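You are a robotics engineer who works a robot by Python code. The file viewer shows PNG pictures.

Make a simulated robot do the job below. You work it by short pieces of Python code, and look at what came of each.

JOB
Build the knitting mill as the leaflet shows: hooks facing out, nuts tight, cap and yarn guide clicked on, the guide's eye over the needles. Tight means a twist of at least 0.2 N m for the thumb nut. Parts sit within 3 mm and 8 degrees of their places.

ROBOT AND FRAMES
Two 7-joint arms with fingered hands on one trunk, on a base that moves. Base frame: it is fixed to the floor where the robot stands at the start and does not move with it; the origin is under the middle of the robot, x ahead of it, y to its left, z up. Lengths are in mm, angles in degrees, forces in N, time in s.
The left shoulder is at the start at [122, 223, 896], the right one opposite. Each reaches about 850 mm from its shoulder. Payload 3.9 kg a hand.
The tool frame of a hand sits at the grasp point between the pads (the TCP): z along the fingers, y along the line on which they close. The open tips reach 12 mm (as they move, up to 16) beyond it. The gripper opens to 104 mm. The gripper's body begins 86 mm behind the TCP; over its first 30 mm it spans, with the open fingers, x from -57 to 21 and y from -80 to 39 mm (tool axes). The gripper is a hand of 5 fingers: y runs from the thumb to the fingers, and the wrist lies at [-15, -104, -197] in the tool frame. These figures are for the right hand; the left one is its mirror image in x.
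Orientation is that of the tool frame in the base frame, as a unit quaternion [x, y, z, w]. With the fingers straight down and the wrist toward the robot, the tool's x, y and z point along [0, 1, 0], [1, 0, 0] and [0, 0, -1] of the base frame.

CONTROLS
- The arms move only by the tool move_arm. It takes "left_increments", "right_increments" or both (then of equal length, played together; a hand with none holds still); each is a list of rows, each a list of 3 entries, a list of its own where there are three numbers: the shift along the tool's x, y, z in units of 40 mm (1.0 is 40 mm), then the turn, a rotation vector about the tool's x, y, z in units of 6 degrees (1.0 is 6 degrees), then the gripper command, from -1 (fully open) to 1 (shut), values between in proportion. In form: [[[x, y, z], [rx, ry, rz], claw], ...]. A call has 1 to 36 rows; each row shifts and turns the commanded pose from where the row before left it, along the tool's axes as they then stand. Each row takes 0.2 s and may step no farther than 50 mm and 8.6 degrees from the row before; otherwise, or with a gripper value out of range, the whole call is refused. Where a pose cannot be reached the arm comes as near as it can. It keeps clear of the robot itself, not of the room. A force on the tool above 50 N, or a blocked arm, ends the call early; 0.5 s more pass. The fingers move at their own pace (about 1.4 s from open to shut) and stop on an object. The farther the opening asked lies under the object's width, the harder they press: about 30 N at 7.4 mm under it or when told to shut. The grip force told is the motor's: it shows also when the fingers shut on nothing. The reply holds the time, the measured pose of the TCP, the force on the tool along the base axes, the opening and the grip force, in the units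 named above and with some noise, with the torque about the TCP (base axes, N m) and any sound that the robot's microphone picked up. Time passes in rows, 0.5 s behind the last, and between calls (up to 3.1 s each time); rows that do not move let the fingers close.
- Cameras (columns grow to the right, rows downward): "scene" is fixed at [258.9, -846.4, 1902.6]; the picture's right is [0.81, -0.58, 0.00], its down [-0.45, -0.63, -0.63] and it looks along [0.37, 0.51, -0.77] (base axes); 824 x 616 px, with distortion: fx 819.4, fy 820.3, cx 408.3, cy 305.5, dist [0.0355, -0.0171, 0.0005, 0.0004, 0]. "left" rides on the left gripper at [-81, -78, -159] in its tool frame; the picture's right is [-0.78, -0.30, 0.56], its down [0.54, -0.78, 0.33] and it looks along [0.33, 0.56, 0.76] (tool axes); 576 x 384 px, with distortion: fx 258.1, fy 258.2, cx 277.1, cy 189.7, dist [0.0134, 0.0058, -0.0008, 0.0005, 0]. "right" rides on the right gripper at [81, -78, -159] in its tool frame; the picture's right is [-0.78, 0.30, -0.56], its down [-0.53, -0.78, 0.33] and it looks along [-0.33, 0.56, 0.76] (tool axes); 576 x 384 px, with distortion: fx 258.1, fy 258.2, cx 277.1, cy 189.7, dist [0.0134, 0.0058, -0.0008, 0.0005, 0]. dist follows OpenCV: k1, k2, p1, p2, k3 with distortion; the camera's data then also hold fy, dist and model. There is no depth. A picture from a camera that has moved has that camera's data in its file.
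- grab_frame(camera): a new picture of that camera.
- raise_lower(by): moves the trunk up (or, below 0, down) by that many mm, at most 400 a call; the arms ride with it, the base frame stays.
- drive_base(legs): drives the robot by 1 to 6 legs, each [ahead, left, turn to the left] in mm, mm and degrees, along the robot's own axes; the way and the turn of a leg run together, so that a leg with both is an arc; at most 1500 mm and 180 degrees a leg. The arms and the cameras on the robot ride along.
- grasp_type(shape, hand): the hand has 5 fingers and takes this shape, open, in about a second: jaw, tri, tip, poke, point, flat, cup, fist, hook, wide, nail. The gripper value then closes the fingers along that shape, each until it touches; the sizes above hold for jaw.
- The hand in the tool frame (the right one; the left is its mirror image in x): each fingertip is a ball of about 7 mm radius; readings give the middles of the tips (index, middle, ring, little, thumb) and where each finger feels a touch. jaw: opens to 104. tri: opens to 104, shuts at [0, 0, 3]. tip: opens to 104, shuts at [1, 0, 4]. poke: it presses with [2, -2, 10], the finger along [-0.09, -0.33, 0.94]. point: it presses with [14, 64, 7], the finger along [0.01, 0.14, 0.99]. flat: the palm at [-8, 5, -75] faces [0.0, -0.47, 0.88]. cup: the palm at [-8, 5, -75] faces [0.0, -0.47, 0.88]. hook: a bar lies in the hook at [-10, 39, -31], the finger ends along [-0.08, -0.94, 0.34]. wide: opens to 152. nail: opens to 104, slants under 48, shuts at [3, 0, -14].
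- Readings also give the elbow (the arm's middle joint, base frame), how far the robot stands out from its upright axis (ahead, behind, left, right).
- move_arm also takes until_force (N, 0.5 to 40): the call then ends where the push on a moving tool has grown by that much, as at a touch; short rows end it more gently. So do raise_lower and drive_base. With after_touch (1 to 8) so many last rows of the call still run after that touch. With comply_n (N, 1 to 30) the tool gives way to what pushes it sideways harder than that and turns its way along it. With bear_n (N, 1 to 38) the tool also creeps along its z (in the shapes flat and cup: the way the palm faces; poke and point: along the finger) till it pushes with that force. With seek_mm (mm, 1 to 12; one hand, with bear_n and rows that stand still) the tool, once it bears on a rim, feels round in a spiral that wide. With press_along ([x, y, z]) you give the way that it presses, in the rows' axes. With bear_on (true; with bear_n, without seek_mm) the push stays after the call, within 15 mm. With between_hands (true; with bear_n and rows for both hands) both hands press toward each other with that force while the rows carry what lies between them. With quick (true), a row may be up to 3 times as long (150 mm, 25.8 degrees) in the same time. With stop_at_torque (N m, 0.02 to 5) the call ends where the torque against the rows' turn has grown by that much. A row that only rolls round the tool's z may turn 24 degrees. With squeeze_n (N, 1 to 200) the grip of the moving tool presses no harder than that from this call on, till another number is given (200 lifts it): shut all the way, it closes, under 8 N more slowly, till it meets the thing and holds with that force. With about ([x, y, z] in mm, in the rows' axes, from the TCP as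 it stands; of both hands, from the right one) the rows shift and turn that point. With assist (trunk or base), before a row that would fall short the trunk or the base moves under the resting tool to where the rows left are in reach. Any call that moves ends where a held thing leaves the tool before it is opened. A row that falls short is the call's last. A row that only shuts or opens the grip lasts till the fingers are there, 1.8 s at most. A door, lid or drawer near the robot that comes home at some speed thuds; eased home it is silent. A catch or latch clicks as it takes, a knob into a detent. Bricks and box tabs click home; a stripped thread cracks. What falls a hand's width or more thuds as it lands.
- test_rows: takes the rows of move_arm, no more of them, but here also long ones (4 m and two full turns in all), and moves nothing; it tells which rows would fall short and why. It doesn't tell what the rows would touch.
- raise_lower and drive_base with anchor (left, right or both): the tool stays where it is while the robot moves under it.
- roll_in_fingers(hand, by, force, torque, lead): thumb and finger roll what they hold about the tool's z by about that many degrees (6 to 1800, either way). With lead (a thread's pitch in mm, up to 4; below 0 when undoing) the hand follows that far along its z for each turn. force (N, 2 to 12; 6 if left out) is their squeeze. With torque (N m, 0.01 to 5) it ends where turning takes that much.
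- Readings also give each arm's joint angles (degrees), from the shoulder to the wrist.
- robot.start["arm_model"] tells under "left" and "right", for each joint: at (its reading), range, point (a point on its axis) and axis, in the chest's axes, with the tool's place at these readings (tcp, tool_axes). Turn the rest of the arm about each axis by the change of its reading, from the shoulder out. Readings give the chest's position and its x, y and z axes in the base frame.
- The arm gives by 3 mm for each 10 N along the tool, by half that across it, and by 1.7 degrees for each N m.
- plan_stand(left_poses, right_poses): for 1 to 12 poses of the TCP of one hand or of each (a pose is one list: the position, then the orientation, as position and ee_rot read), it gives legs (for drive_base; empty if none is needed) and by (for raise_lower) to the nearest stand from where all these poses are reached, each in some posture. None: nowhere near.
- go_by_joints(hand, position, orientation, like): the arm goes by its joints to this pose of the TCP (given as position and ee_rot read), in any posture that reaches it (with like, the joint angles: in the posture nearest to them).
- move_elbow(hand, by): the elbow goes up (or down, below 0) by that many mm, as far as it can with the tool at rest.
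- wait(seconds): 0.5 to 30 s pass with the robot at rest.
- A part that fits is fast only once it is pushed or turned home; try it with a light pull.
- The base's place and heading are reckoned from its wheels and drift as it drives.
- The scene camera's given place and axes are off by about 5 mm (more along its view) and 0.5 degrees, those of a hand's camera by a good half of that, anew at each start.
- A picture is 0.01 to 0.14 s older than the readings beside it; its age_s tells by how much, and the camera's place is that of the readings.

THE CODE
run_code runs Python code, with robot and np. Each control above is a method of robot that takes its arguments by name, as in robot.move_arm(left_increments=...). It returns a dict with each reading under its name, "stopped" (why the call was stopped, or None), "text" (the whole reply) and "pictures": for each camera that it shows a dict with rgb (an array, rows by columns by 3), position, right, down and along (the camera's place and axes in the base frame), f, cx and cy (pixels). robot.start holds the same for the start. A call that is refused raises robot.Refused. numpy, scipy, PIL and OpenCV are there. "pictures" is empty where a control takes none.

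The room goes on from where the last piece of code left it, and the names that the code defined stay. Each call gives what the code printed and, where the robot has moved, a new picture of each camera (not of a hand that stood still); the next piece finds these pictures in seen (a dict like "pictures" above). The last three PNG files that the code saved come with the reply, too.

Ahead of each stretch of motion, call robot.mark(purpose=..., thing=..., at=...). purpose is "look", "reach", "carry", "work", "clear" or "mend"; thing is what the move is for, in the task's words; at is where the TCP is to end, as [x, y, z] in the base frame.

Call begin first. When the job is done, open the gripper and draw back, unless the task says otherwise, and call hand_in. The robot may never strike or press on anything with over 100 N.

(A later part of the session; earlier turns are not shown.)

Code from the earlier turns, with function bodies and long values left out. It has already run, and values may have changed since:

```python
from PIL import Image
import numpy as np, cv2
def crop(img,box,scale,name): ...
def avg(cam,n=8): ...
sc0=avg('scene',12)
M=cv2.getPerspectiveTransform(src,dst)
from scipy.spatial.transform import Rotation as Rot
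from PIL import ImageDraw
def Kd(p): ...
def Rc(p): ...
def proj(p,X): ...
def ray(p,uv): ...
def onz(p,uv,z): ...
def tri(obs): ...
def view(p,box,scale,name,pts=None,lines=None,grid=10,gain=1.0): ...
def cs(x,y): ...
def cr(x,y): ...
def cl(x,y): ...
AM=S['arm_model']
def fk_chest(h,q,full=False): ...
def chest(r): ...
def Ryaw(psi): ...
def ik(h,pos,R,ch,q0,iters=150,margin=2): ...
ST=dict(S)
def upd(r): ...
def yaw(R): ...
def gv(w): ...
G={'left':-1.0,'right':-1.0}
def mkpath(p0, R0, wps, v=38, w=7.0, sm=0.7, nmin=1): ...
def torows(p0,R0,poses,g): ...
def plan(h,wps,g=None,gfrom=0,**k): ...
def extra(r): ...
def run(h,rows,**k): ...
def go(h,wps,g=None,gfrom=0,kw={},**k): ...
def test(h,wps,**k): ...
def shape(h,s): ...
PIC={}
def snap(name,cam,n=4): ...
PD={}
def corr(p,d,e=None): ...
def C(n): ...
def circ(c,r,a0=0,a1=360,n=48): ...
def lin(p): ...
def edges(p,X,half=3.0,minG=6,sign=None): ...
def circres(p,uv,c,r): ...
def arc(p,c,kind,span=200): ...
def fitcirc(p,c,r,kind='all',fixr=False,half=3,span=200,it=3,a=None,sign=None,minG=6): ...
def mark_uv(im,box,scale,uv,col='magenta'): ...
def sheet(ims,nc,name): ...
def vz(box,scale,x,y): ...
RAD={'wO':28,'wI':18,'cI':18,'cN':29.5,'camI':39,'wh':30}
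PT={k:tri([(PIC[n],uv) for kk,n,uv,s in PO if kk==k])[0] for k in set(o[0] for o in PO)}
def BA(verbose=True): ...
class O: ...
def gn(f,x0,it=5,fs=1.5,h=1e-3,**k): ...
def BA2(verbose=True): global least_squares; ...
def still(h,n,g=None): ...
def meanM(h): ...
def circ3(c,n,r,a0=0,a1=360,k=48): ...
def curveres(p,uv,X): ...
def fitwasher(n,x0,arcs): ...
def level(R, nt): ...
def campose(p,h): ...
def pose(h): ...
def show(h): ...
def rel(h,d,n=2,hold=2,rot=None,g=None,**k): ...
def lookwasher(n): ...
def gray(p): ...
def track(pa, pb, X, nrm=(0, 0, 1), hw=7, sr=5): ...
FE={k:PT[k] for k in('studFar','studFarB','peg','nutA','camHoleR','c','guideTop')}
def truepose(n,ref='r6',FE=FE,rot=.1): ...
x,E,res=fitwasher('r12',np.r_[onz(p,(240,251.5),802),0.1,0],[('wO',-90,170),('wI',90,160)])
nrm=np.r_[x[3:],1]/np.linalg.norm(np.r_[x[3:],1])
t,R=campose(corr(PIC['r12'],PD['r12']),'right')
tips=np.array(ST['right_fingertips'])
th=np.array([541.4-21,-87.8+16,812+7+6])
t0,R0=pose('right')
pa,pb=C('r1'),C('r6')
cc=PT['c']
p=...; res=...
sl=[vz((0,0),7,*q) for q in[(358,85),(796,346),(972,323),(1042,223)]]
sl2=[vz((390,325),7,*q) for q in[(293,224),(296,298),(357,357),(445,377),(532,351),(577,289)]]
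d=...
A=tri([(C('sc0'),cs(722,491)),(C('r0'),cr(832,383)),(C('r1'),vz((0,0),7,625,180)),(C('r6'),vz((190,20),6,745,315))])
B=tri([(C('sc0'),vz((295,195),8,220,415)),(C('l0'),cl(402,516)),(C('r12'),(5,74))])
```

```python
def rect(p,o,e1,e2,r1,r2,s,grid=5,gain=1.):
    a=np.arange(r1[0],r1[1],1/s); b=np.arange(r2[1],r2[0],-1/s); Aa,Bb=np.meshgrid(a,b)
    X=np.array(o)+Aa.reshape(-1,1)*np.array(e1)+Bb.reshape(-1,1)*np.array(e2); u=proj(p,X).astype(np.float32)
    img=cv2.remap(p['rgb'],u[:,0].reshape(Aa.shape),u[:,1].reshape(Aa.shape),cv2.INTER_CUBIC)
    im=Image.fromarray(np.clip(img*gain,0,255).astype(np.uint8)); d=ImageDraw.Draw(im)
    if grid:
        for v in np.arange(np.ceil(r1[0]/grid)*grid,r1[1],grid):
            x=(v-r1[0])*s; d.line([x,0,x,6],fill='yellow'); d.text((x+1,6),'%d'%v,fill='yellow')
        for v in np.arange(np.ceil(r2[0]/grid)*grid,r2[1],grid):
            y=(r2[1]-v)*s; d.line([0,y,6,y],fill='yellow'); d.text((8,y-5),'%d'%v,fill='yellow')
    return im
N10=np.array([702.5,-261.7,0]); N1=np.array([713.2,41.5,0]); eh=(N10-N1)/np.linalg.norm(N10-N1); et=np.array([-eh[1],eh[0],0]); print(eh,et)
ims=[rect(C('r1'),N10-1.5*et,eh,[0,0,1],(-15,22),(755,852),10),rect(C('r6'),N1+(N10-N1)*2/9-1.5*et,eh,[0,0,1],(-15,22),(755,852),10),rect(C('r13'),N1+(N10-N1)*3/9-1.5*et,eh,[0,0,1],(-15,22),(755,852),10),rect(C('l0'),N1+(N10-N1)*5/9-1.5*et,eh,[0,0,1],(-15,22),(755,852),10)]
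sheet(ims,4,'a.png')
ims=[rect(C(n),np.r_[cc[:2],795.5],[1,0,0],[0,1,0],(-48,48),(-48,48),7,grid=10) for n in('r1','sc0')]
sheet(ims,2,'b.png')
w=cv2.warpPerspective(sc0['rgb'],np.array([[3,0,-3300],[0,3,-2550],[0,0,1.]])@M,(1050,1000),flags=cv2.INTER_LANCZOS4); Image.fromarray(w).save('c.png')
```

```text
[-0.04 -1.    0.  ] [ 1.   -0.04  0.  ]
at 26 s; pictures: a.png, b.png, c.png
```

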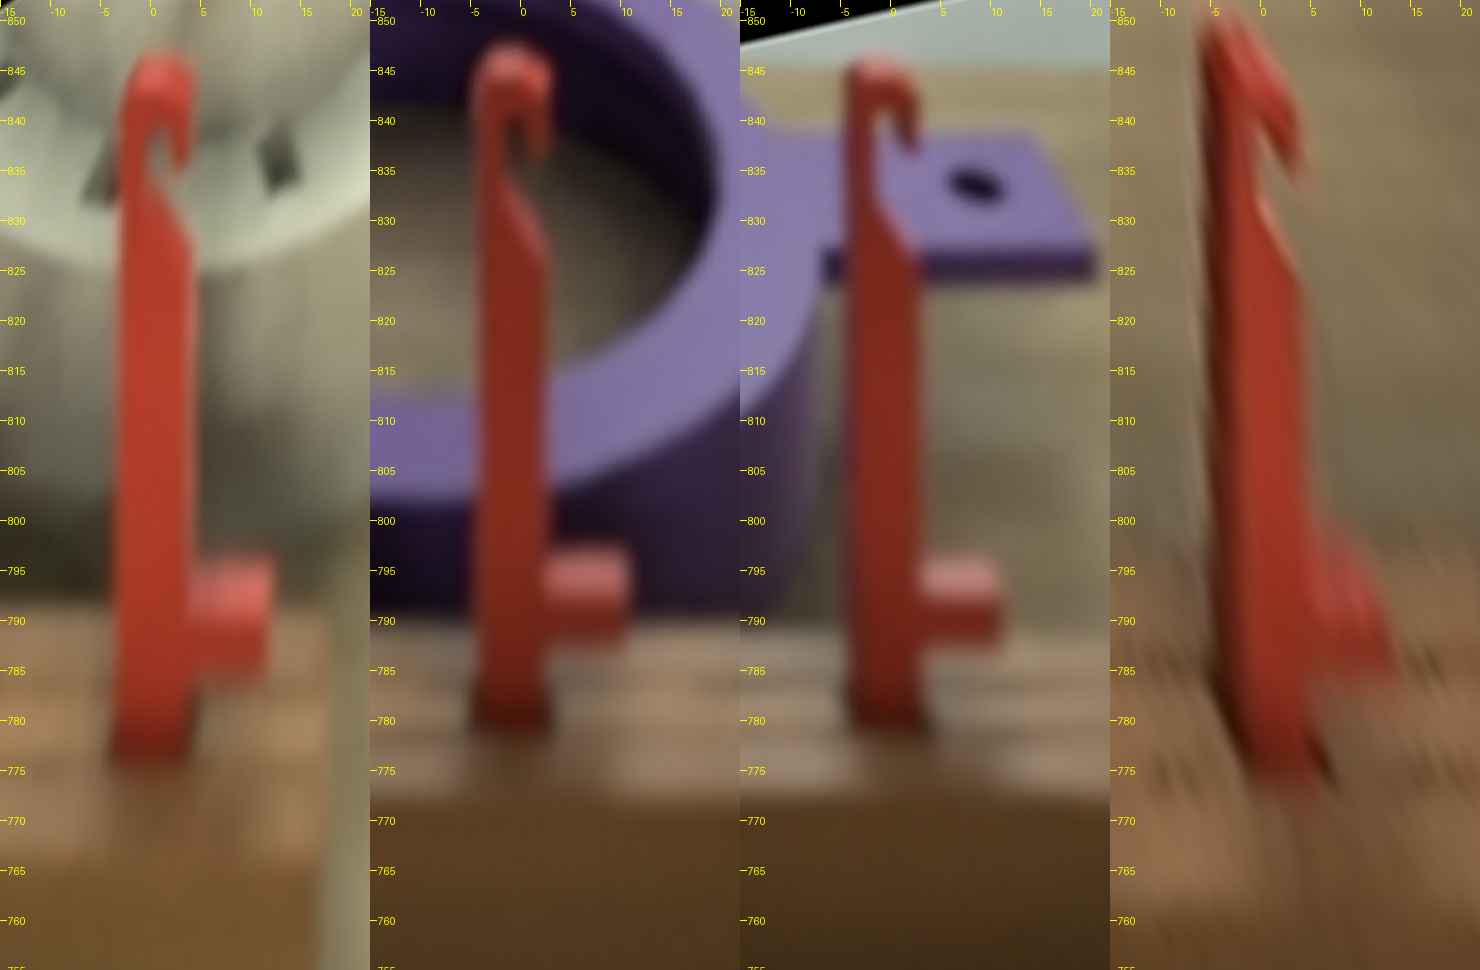

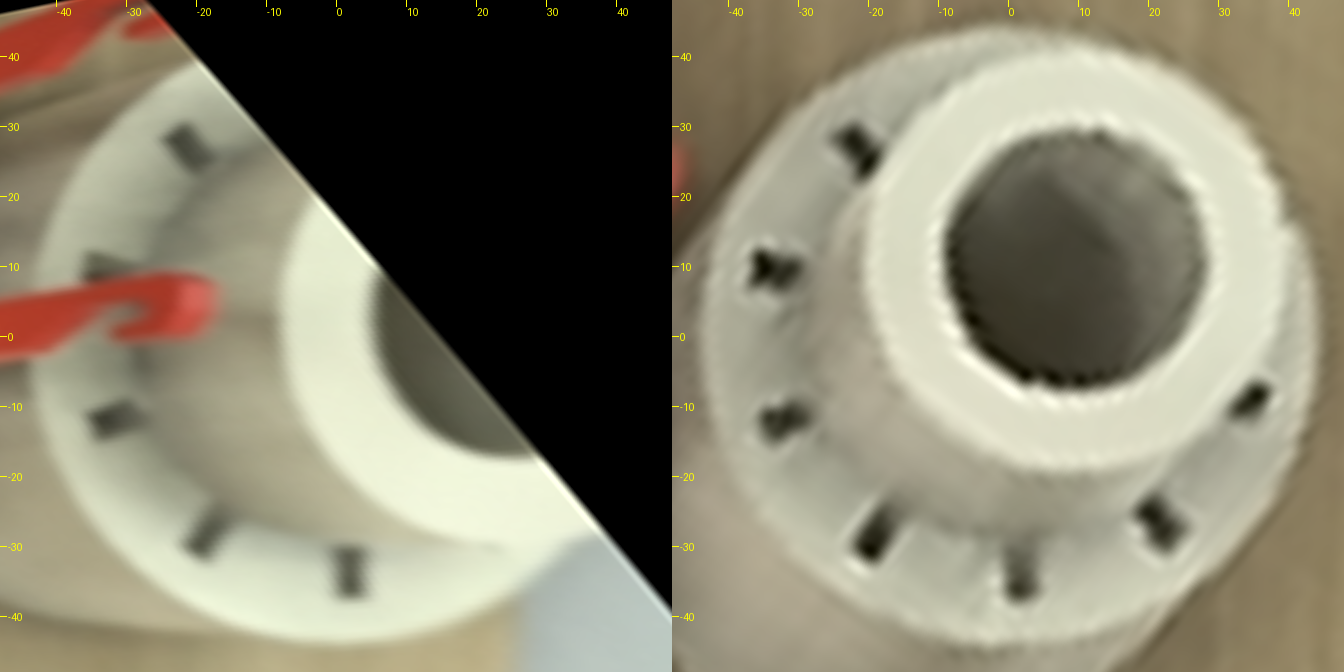

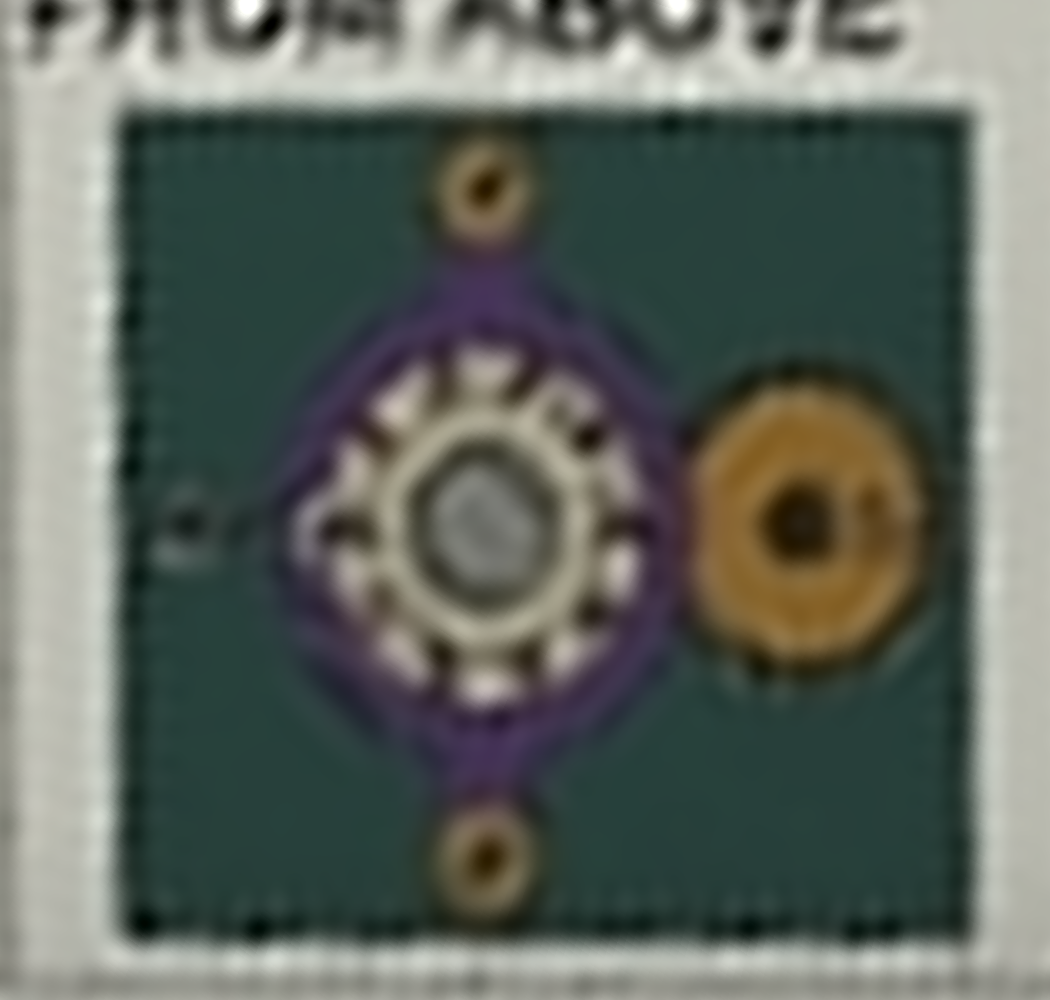

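```python
t0,R0=pose('right'); Rg=Ryaw(-40)
hov=np.r_[cc[:2],868]
robot.mark(purpose='reach',thing='cylinder',at=[cc[0],cc[1],809])
r=go('right',[(t0+[0,0,85],R0),(hov+[-40,30,18],Rg),(hov,Rg)],v=40)
shape('right','tri')
snap('r14','right'); p=C('r14'); t,R=p['tcp']
view(p,(130,130,380,340),5,'a.png',lines=[circ(cc,RAD['cN']),circ(cc,RAD['cI']),circ(np.r_[cc[:2],795.5],44)],pts=t+p['tips']@R.T)
view(p,(0,0,330,200),4,'b.png')
```

```text
right pos [ 772.5  -261.59  867.94] read [771.0, -261.1, 868.1] yaw -40.1 tilt 0.1 F [0.1, -0.7, -0.1] T [0.03, 0.06, 0.0] w 24.0 grip 0.1 q [137.4, 22.9, -105.0, 53.1, -103.9, 84.7, -112.0] stop None
  >> right joints allow a turn about the tool's z of: [30.0, -50.0]
[[7.1, 56.8, 2.7], [-9.1, 55.6, 4.4], [-24.1, -6.9, -55.9], [-36.9, -7.5, -61.7], [1.1, -57.0, 1.5]]
at 31 s; pictures: scene, right, a.png, b.png
```

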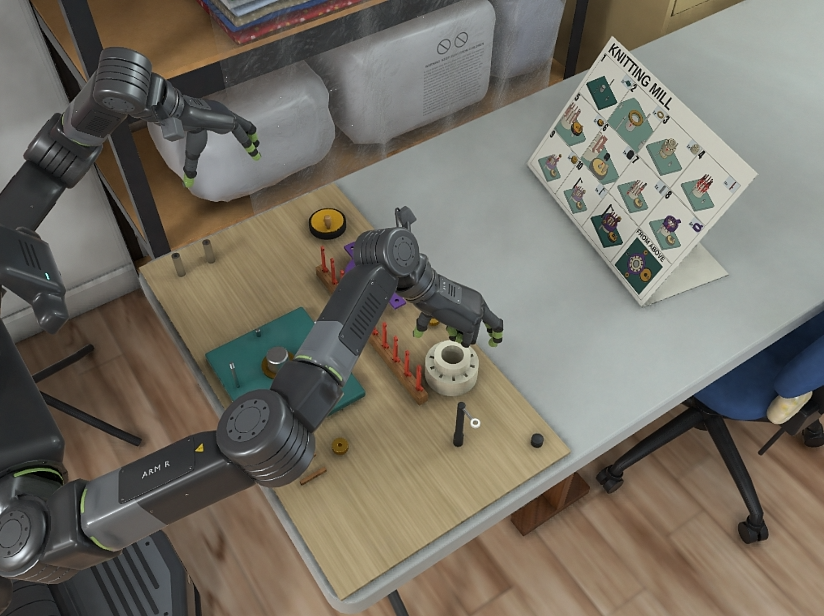

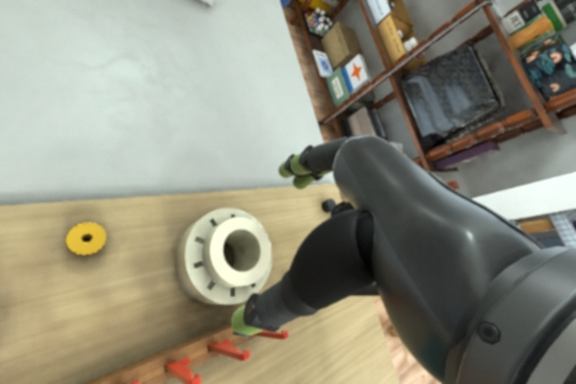

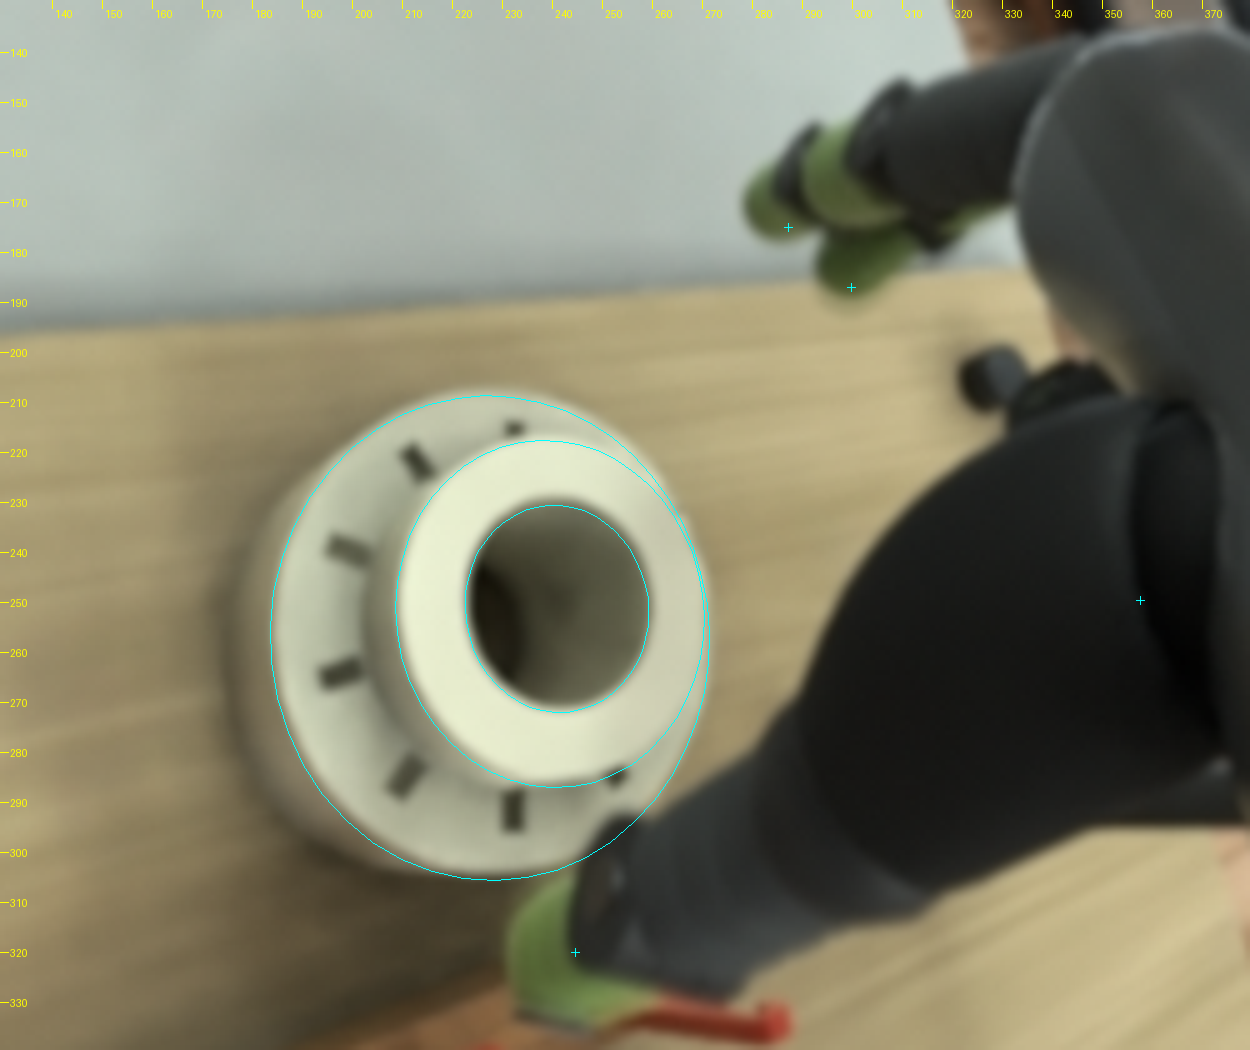

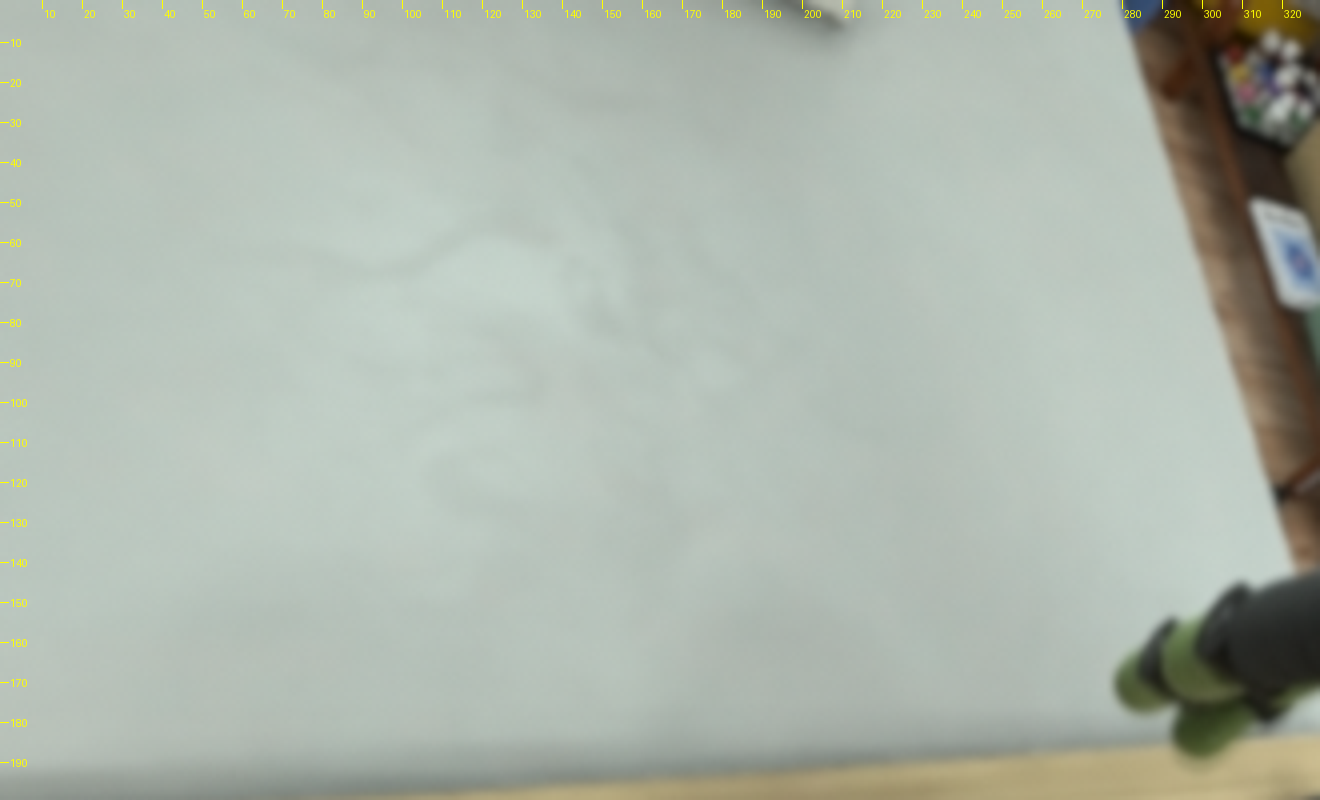

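```python
c2,rr,e,res=fitcirc(p,cc,RAD['cI'],'all',half=3); print(c2,rr,res)
t,R=campose(PIC['r14'],'right')
tg=np.r_[c2[:2],810.5]
rows=torows(t,R,mkpath(t,R,[(tg+[0,0,25],Rg),(tg,Rg,12)],v=18),gv(76))
r=run('right',rows); print(ST['right_fingertips'])
r=run('right',still('right',1,1.0),squeeze_n=18); print(ST['right_fingertips'])
snap('r15','right'); p=C('r15'); t,R=p['tcp']
c3,rr,e,res=fitcirc(p,cc,RAD['cI'],'all',half=4); print(c3,rr,res,R.T@(c3-t))
view(p,(190,140,370,320),6,'a.png',lines=[circ(cc,RAD['cN']),circ(cc,RAD['cI']),circ(np.r_[cc[:2],795.5],44)],pts=t+p['tips']@R.T)
```

```text
[ 771.89 -260.73  815.82] 18.060706388282895 0.05519733426096021
right pos [ 771.38 -260.99  808.77] read [771.4, -260.3, 808.6] yaw -39.8 tilt 0.1 F [-0.2, 0.0, -0.2] T [0.04, 0.02, -0.01] w 74.2 grip 0.0 q [133.1, 25.9, -106.4, 60.0, -106.6, 80.9, -106.1] stop None
  >> right joints allow a turn about the tool's z of: [40.0, -50.0]
[[9.3, 45.3, 3.3], [-8.8, 44.8, 3.7], [-24.1, -6.9, -55.9], [-36.9, -7.5, -61.7], [0.2, -46.0, 3.0]]
right pos [ 771.62 -260.38  808.69] read [771.8, -259.4, 808.7] yaw -39.8 tilt 0.1 F [0.6, -1.0, -0.2] T [-0.01, 0.02, 0.02] w 49.5 grip 18.4 q [133.1, 25.8, -106.4, 59.8, -106.6, 80.9, -106.1] stop None
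  >> left_mean force: [-0.25, 0.18, 0.12] | right_mean force: [-0.04, -0.23, 0.26] | right_touch: [[7.7, 26.1, 3.9], [-8.2, 27.1, 4.5], -, -, [0.2, -31.0, 3.2]] | right joints allow a turn about the tool's z of: [40.0, -50.0]
[[8.9, 31.3, 3.5], [-9.4, 32.2, 4.0], [-25.9, -5.7, -62.8], [-35.5, -7.4, -67.5], [0.2, -35.7, 3.0]]
[ 771.86 -259.65  815.82] 18.160826058091075 0.0507578528072756 [ 0.71 -0.28 -7.14]
at 37 s; pictures: scene, right, a.png
```

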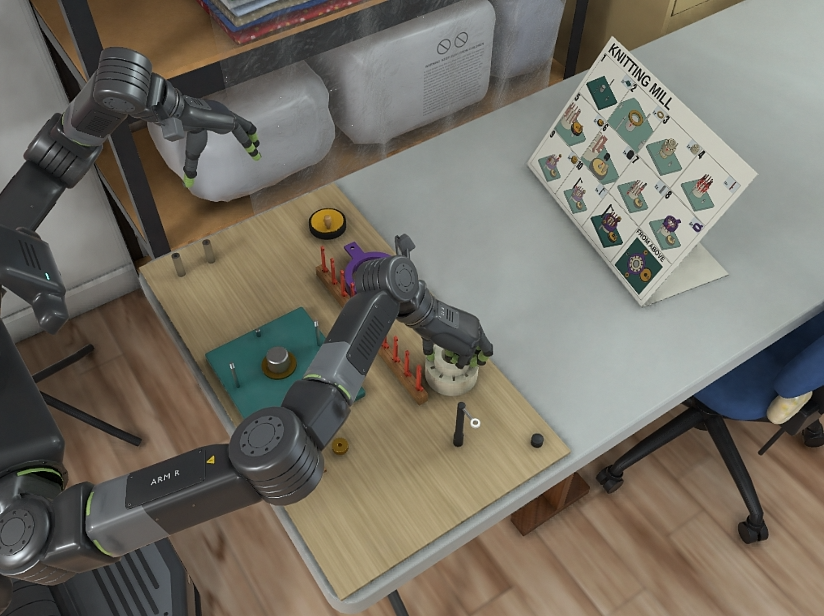

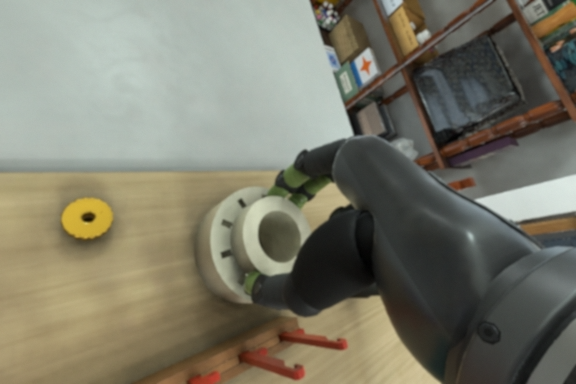

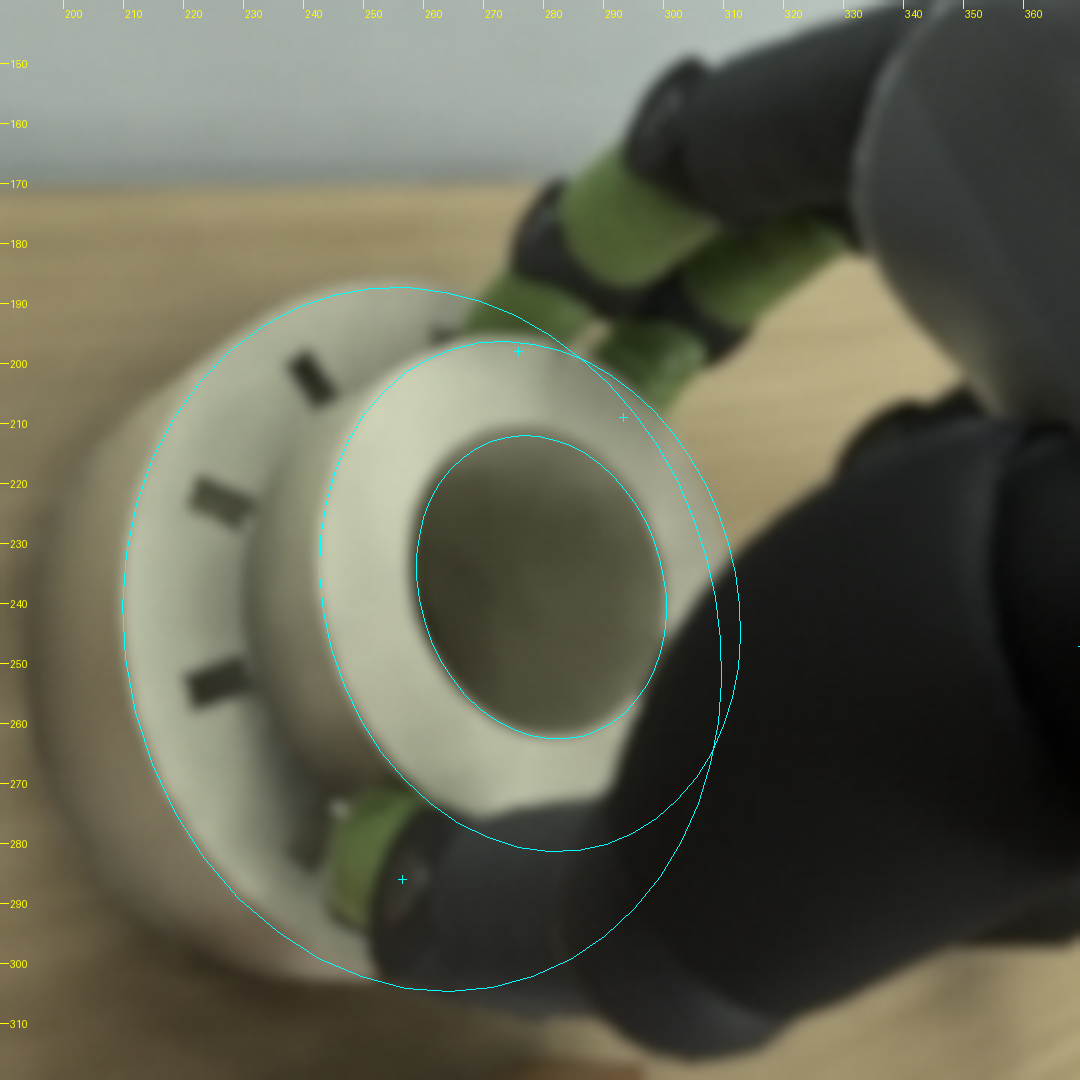

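```python
CT=R.T@(c3-t)
Rp=Ryaw(-45); sp=PT['sp'].copy()
tg=np.r_[sp[:2],870]-np.r_[(Rp@CT)[:2],0]
robot.mark(purpose='carry',thing='cylinder',at=[tg[0],tg[1],832])
t0,R0=pose('right')
r=go('right',[(t0+[0,0,30],R0,15),(t0+[0,0,112],R0),(tg+[15,-15,48],Rp),(tg+[0,0,25],Rp),(tg,Rp,14)],v=34)
print(ST['right_fingertips'])
snap('r16','right'); 
FE2={k:FE[k] for k in('studFar','studFarB','peg','nutA','camHoleR','guideTop','cFL','cFR','rackR')}
PD['r16']=truepose('r16',FE=FE2,rot=.15); p=C('r16'); t,R=campose(corr(PIC['r16'],PD['r16']),'right'); print(t)
c3,rr,e,res=fitcirc(p,t+R@CT,RAD['cI'],'all',half=4); print(c3,rr,res,R.T@(c3-t))
view(p,(100,100,370,370),4.5,'a.png',lines=[circ(c3,RAD['cN']),circ(c3,RAD['cI']),circ(c3-[0,0,20.3],44),circ(c3-[0,0,57],44),circ(np.r_[sp[:2],782],28.9)],pts=list(FE2.values()))
snap('sc4','scene'); view(C('sc4'),(220,280,350,410),8,'b.png',lines=[circ(c3-[0,0,57],44),circ(np.r_[sp[:2],782],28.9)])
```

```text
right pos [539.81 -87.43 870.42] read [539.0, -86.6, 870.0] yaw -44.9 tilt 0.1 F [0.1, -0.5, -0.8] T [0.01, -0.01, -0.01] w 48.9 grip 18.2 q [148.6, 20.6, -98.6, 103.6, -88.5, 107.4, -59.5] stop None
  >> right_touch: [[8.4, 26.3, 4.2], [-8.4, 27.1, 3.1], -, -, [-0.2, -30.6, 2.8]] | right joints allow a turn about the tool's z of: [220.0, -100.0]
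[[8.9, 31.3, 3.5], [-10.2, 31.8, 4.0], [-25.3, -4.1, -64.9], [-37.4, -5.1, -70.0], [0.2, -35.7, 3.0]]
r16 7 cam shift [-0.67 -0.02  0.44] rot [-0.18 -0.05 -0.03] rms px 0.9323843956968826
[539.66 -87.75 871.06]
[539.91 -86.98 878.2 ] 18.054465189397572 0.10905651384939066 [ 0.72 -0.36 -7.14]
at 41 s; pictures: scene, right, a.png, b.png
```

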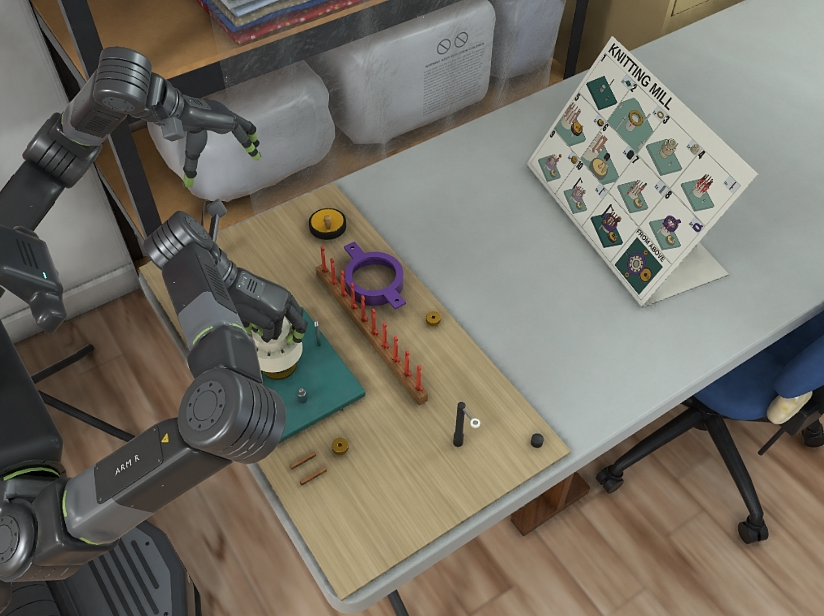

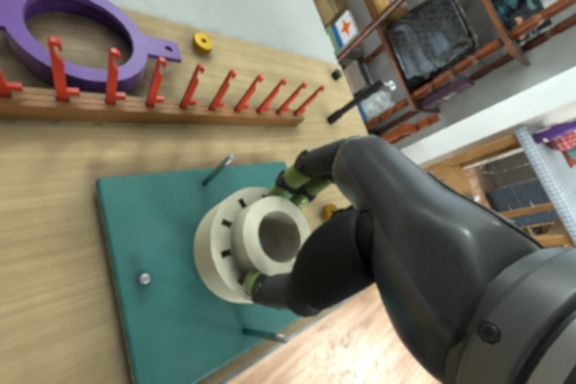

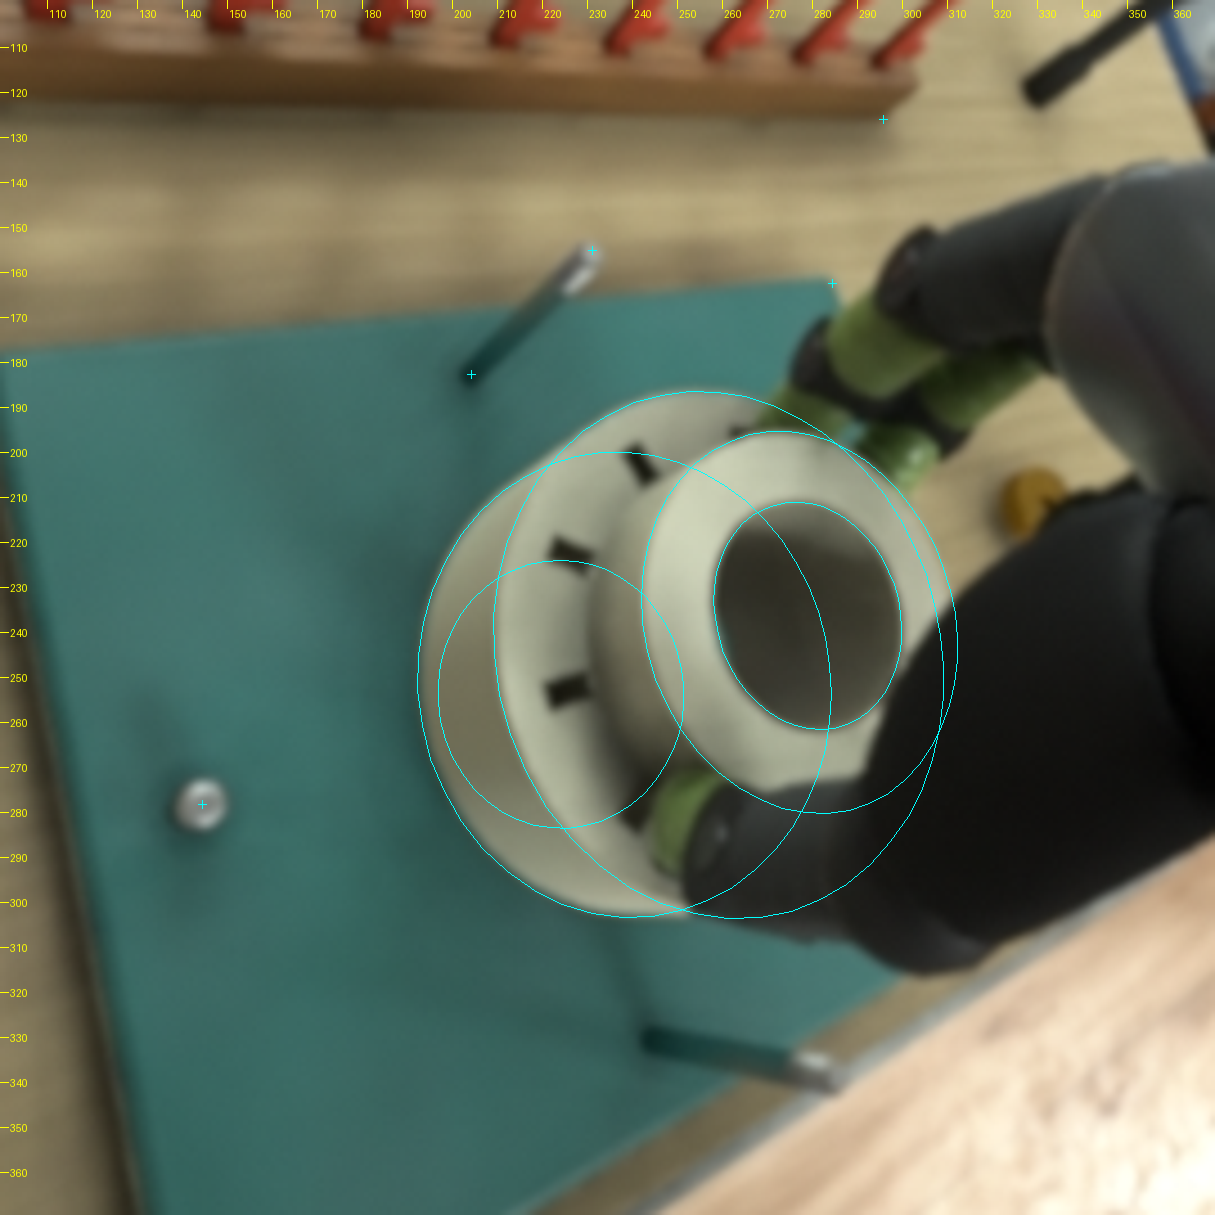

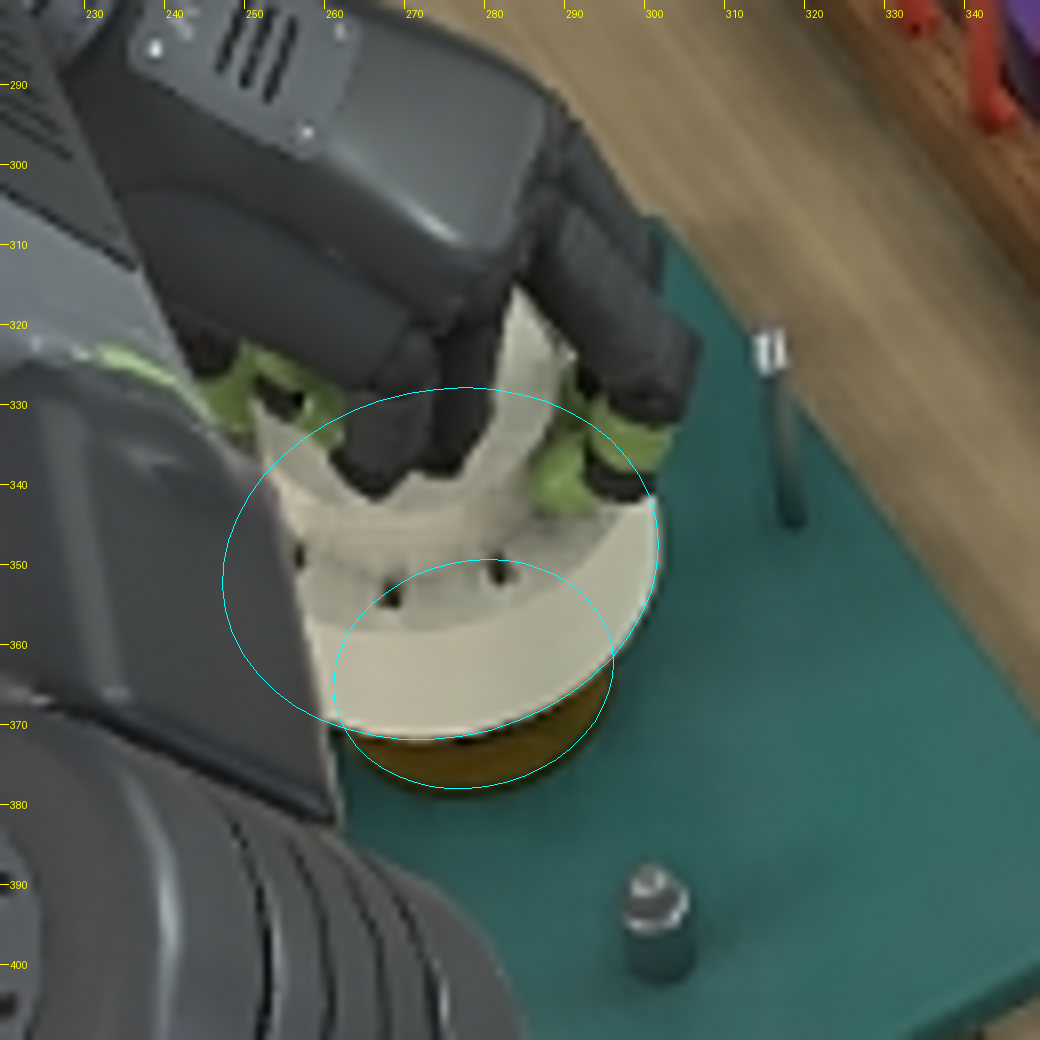

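```python
def down(h,shift,total,step=4,first=None,**k):
    t,R=pose(h); shift=np.r_[shift[:2],0]; n=int(np.ceil(total/step))
    ps=[(t+shift*min(1,(i+1)/(first or 1))-[0,0,total*(i+1)/n],R) for i in range(n)]
    r=run(h,torows(t,R,ps,G[h]),**k); print('   went',pose(h)[0]-t); return r
r=down('right',[1.4,-1.3],42,step=4.2,first=2,until_force=5)
```

```text
right pos [541.72 -88.6  830.26] read [541.8, -88.8, 832.2] yaw -44.9 tilt 0.1 F [0.4, 1.2, 0.2] T [0.02, 0.05, 0.04] w 49.2 grip 18.0 q [147.7, 20.5, -104.4, 107.0, -89.9, 101.7, -55.7] stop None
  >> right_touch: [[7.0, 25.9, 4.2], [-7.5, 27.4, 3.9], -, -, [-0.6, -30.5, 2.6]] | right joints allow a turn about the tool's z of: [230.0, -100.0]
   went [  1.91  -1.18 -40.16]
at 43 s; pictures: scene, right
```

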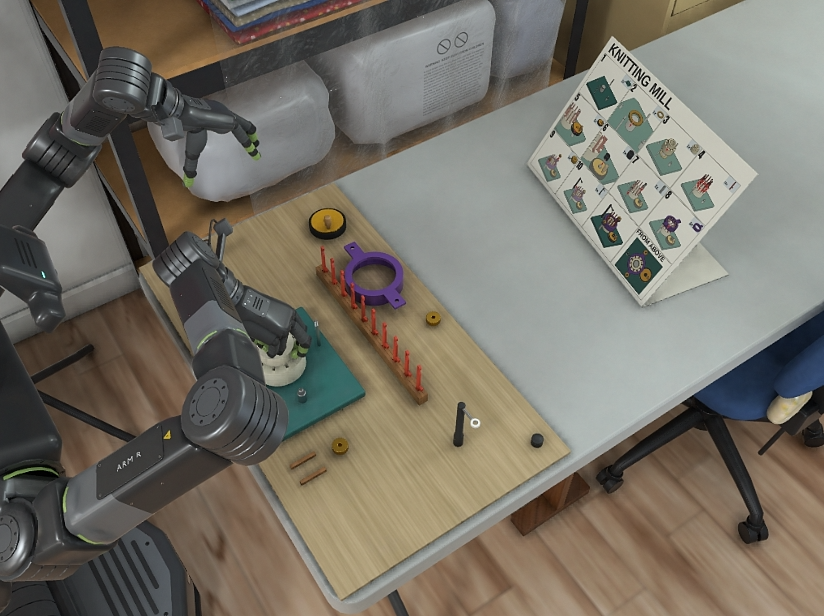

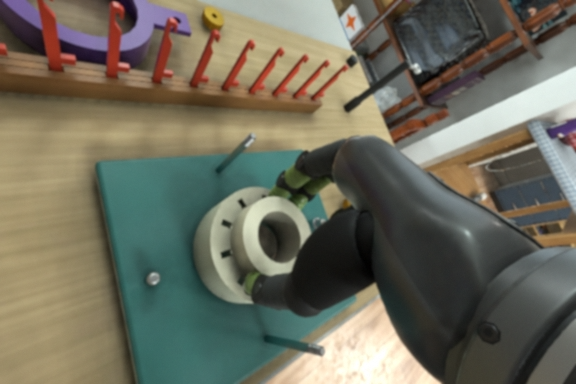

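```python
r=down('right',[0,0],4,step=1.4,until_force=3)
snap('r17','right'); PD['r17']=truepose('r17',FE=FE2,rot=.15); p=C('r17'); t,R=campose(corr(PIC['r17'],PD['r17']),'right'); print(t)
c3,rr,e,res=fitcirc(p,t+R@CT,RAD['cI'],'all',half=4); print(c3,rr,res,R.T@(c3-t))
```

```text
right pos [542.88 -89.76 830.24] read [542.0, -89.0, 832.1] yaw -45.0 tilt 0.2 F [-1.3, 2.3, 0.7] T [0.02, 0.02, 0.02] w 49.2 grip 18.1 q [147.6, 20.5, -104.3, 106.9, -89.8, 101.7, -55.9] stop stopped in row 3 (right hand): the force on the tool changed by as much as was asked; the commanded pose now lies on the row's line, as far along as the tool got
  >> right_touch: [[7.3, 26.4, 4.9], [-6.1, 26.7, 4.3], -, -, [0.4, -32.0, 2.7]] | right joints allow a turn about the tool's z of: [240.0, -100.0] | stopped in row 3 (right hand): the force on the tool changed by as much as was asked; the commanded pose now lies on the row's line, as far along as the tool got
   went [ 1.16 -1.15 -0.03]
r17 5 cam shift [-1.78  0.52 -1.43] rot [-0.34 -0.01  0.08] rms px 0.715708816543355
[542.15 -89.64 829.06]
[542.04 -88.54 836.2 ] 18.107203986513355 0.09649735092149267 [ 0.7  -0.85 -7.14]
at 44 s; pictures: scene
```

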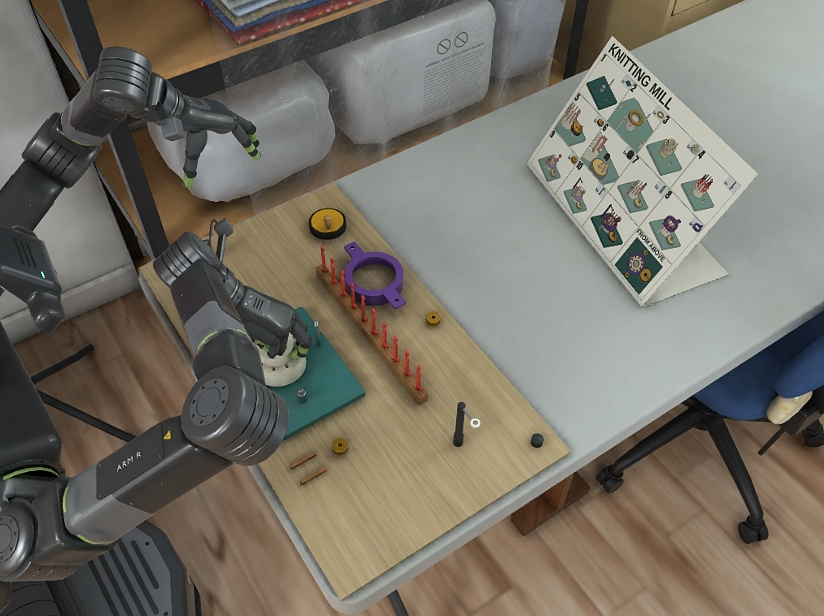

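```python
ch=chest(ST); print(ch[0])
NP=[N1+(N10-N1)*i/9 for i in range(10)]
def slotpose(phi,z): return np.r_[sp[:2]+34*np.array([np.cos(np.radians(phi)),np.sin(np.radians(phi))]),z],Ryaw(phi+90)
def margin(h,q):
    lim=np.array(AM[h]['range']); return np.minimum(q-lim[:,0],lim[:,1]-q)
for dx,dy,dz in[(0,0,0),(0,-150,0),(0,-220,0),(30,-180,0),(0,-300,0),(0,-220,60)]:
    c_=(ch[0]+[dx,dy,dz],ch[1]); q=np.array(ST['left_joint angles']); out=[]
    q0,e,_=ik('left',[620,-50,880],Ryaw(0),c_,q)
    for nm_,(pp,RR) in [('n1',(NP[0]+[0,0,825],Ryaw(-2))),('n10',(NP[9]+[0,0,825],Ryaw(-2))),('n10hi',(NP[9]+[0,0,915],Ryaw(-2))),('wheel',([786,151,775],Ryaw(0))),('sp2',([503,206,800],Ryaw(0))),('cam',([779,-19,780],Ryaw(0)))]+[('s%d'%a,slotpose(a,900)) for a in(-20.5,-56.5,-92.5,-128.5,-164.5,-200.5)]:
        q,e,el=ik('left',pp,RR,c_,q0 if not nm_.startswith('s-1') and not nm_.startswith('s-2 ') else q)
        m=margin('left',q); out.append('%s:%s'%(nm_,'X' if e>2e-3 else '%d(j%d)'%(m.min(),m.argmin()+1)))
    print((dx,dy,dz),' '.join(out))
Q=lambda pp,RR:list(map(float,pp))+Rot.from_matrix(RR).as_quat().tolist()
ps=[Q(NP[0]+[0,0,825],Ryaw(-2)),Q(NP[9]+[0,0,825],Ryaw(-2)),Q(NP[9]+[0,0,915],Ryaw(-2))]+[Q(*slotpose(a,900)) for a in(-56.5,-92.5,-128.5,-164.5,-200.5)]
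r=robot.plan_stand(left_poses=ps); print(r['text'])
```

```text
[ 87.1   0.2 912.4]
(0, 0, 0) n1:25(j6) n10:X n10hi:X wheel:38(j6) sp2:12(j4) cam:19(j2) s-20:X s-56:2(j6) s-92:4(j6) s-128:18(j6) s-164:23(j6) s-200:16(j6)
(0, -150, 0) n1:26(j6) n10:12(j2) n10hi:6(j2) wheel:40(j6) sp2:19(j4) cam:35(j6) s-20:2(j6) s-56:2(j6) s-92:2(j6) s-128:16(j6) s-164:19(j6) s-200:9(j6)
(0, -220, 0) n1:28(j6) n10:24(j6) n10hi:20(j2) wheel:42(j6) sp2:27(j4) cam:36(j6) s-20:2(j6) s-56:2(j6) s-92:2(j6) s-128:16(j6) s-164:16(j6) s-200:4(j6)
(30, -180, 0) n1:24(j6) n10:20(j2) n10hi:17(j2) wheel:38(j6) sp2:17(j4) cam:32(j6) s-20:2(j6) s-56:2(j6) s-92:2(j6) s-128:17(j6) s-164:20(j6) s-200:8(j6)
(0, -300, 0) n1:30(j6) n10:22(j6) n10hi:18(j6) wheel:31(j4) sp2:39(j4) cam:38(j6) s-20:2(j6) s-56:2(j6) s-92:4(j6) s-128:16(j6) s-164:13(j6) s-200:2(j6)
(0, -220, 60) n1:34(j6) n10:26(j2) n10hi:22(j6) wheel:48(j6) sp2:24(j4) cam:41(j6) s-20:2(j6) s-56:2(j6) s-92:4(j6) s-128:21(j6) s-164:23(j6) s-200:11(j6)
legs: [[75.0, -150.0, 0.0], [0.0, 0.0, -15.0]]
by: 0.0
at 44 s; pictures: scene
```

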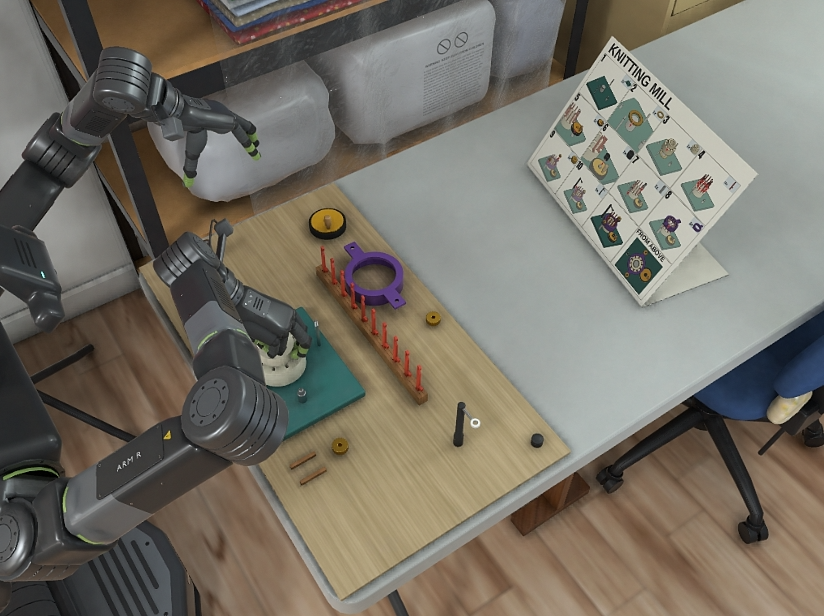

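```python
def ikbest(h,pos,R,c_,q0):
    q,e,el=ik(h,pos,R,c_,q0,margin=0)
    if e>2e-3: return q,-1,el
    best=(margin(h,q).min(),q,el)
    for sg in(1,-1):
        qq=q.copy(); prev=None
        for s in range(25):
            p,Rr,pts,axs=fk_chest(h,qq,True); J=np.r_[np.cross(axs,p-pts).T/200,axs.T]; nv=np.linalg.svd(J)[2][-1]
            if prev is None: nv=nv*sg
            elif nv@prev<0: nv=-nv
            prev=nv; qq,e,el=ik(h,pos,R,c_,qq+5*nv,iters=10,margin=0)
            if e>2e-3: break
            m=margin(h,qq).min()
            if m>best[0]: best=(m,qq,el)
            elif m<best[0]-6: break
    return best[1],best[0],best[2]
for dx,dy,dz in[(0,-220,0),(0,-220,100),(-40,-260,60)]:
    c_=(ch[0]+[dx,dy,dz],ch[1]); print((dx,dy,dz))
    q0,e,_=ik('left',[560,-100,880],Ryaw(-30),c_,np.array(ST['left_joint angles'])); q=q0
    for a in(-92.5,-56.5,-20.5,None,-128.5,-164.5,-200.5,-236.5):
        if a is None: q=q0; continue
        q,m,el=ikbest('left',*slotpose(a,890),c_,q); print('  ',a,round(m),q.round(),el.round())
    q,m,el=ikbest('left',NP[9]+[0,0,825],Ryaw(-2),c_,q0); print('   n10',round(m),q.round(),el.round())
```

```text
(0, -220, 0)
   -92.5 26 [144.  37. -89. 113.  84. -88.  74.] [ 357.  185. 1036.]
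   -56.5 16 [ 154.   24. -105.  102.   91.  -97.  105.] [ 357.  121. 1093.]
   -20.5 11 [ 159.   12. -119.   87.  107. -104.  127.] [ 354.   56. 1122.]
   -128.5 31 [137.  47. -82. 113.  96. -74.  33.] [338. 229. 997.]
   -164.5 38 [129.  49. -76. 104. 117. -77. -14.] [341. 238. 965.]
   -200.5 26 [134.  44. -85.  89. 137. -89. -57.] [356. 216. 986.]
   -236.5 10 [ 147.   30. -112.   72.  154. -105. -102.] [ 369.  154. 1051.]
   n10 28 [128.   5. -91.  65.  72. -78.  61.] [438.  11. 982.]
(0, -220, 100)
   -92.5 23 [ 146.   37. -109.  121.   75.  -72.   85.] [ 356.  185. 1138.]
   -56.5 24 [ 146.   24. -110.  111.   82.  -90.  115.] [ 383.  122. 1155.]
   -20.5 18 [ 150.   13. -121.   95.  101.  -97.  138.] [ 386.   61. 1182.]
   -128.5 22 [ 148.   48. -112.  122.   89.  -51.   39.] [ 319.  234. 1122.]
   -164.5 32 [ 136.   53. -101.  112.  117.  -56.  -20.] [ 320.  254. 1074.]
   -200.5 34 [123.  47. -87.  97. 130. -80. -60.] [ 354.  232. 1036.]
   -236.5 19 [ 136.   35. -110.   81.  145.  -96. -103.] [ 382.  175. 1099.]
   n10 29 [116.   6. -89.  70.  59. -75.  66.] [ 448.   20. 1012.]
(-40, -260, 60)
   -92.5 32 [138.  43. -95. 112.  77. -80.  69.] [ 313.  173. 1060.]
   -56.5 23 [ 147.   29. -109.  103.   82.  -91.  102.] [ 331.  109. 1114.]
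   -20.5 17 [ 153.   16. -124.   87.  100.  -97.  125.] [ 336.   37. 1151.]
   -128.5 33 [136.  52. -93. 111.  94. -64.  24.] [ 282.  211. 1038.]
   -164.5 43 [126.  53. -83. 100. 116. -72. -26.] [ 289.  214. 1005.]
   -200.5 27 [131.  45. -94.  83. 136. -88. -70.] [ 314.  184. 1030.]
   -236.5 10 [ 143.   29. -122.   65.  153. -105. -115.] [ 342.  111. 1092.]
   n10 31 [121.   8. -91.  62.  67. -71.  56.] [ 405.  -11. 1001.]
at 44 s; pictures: none, as the robot has not moved
```

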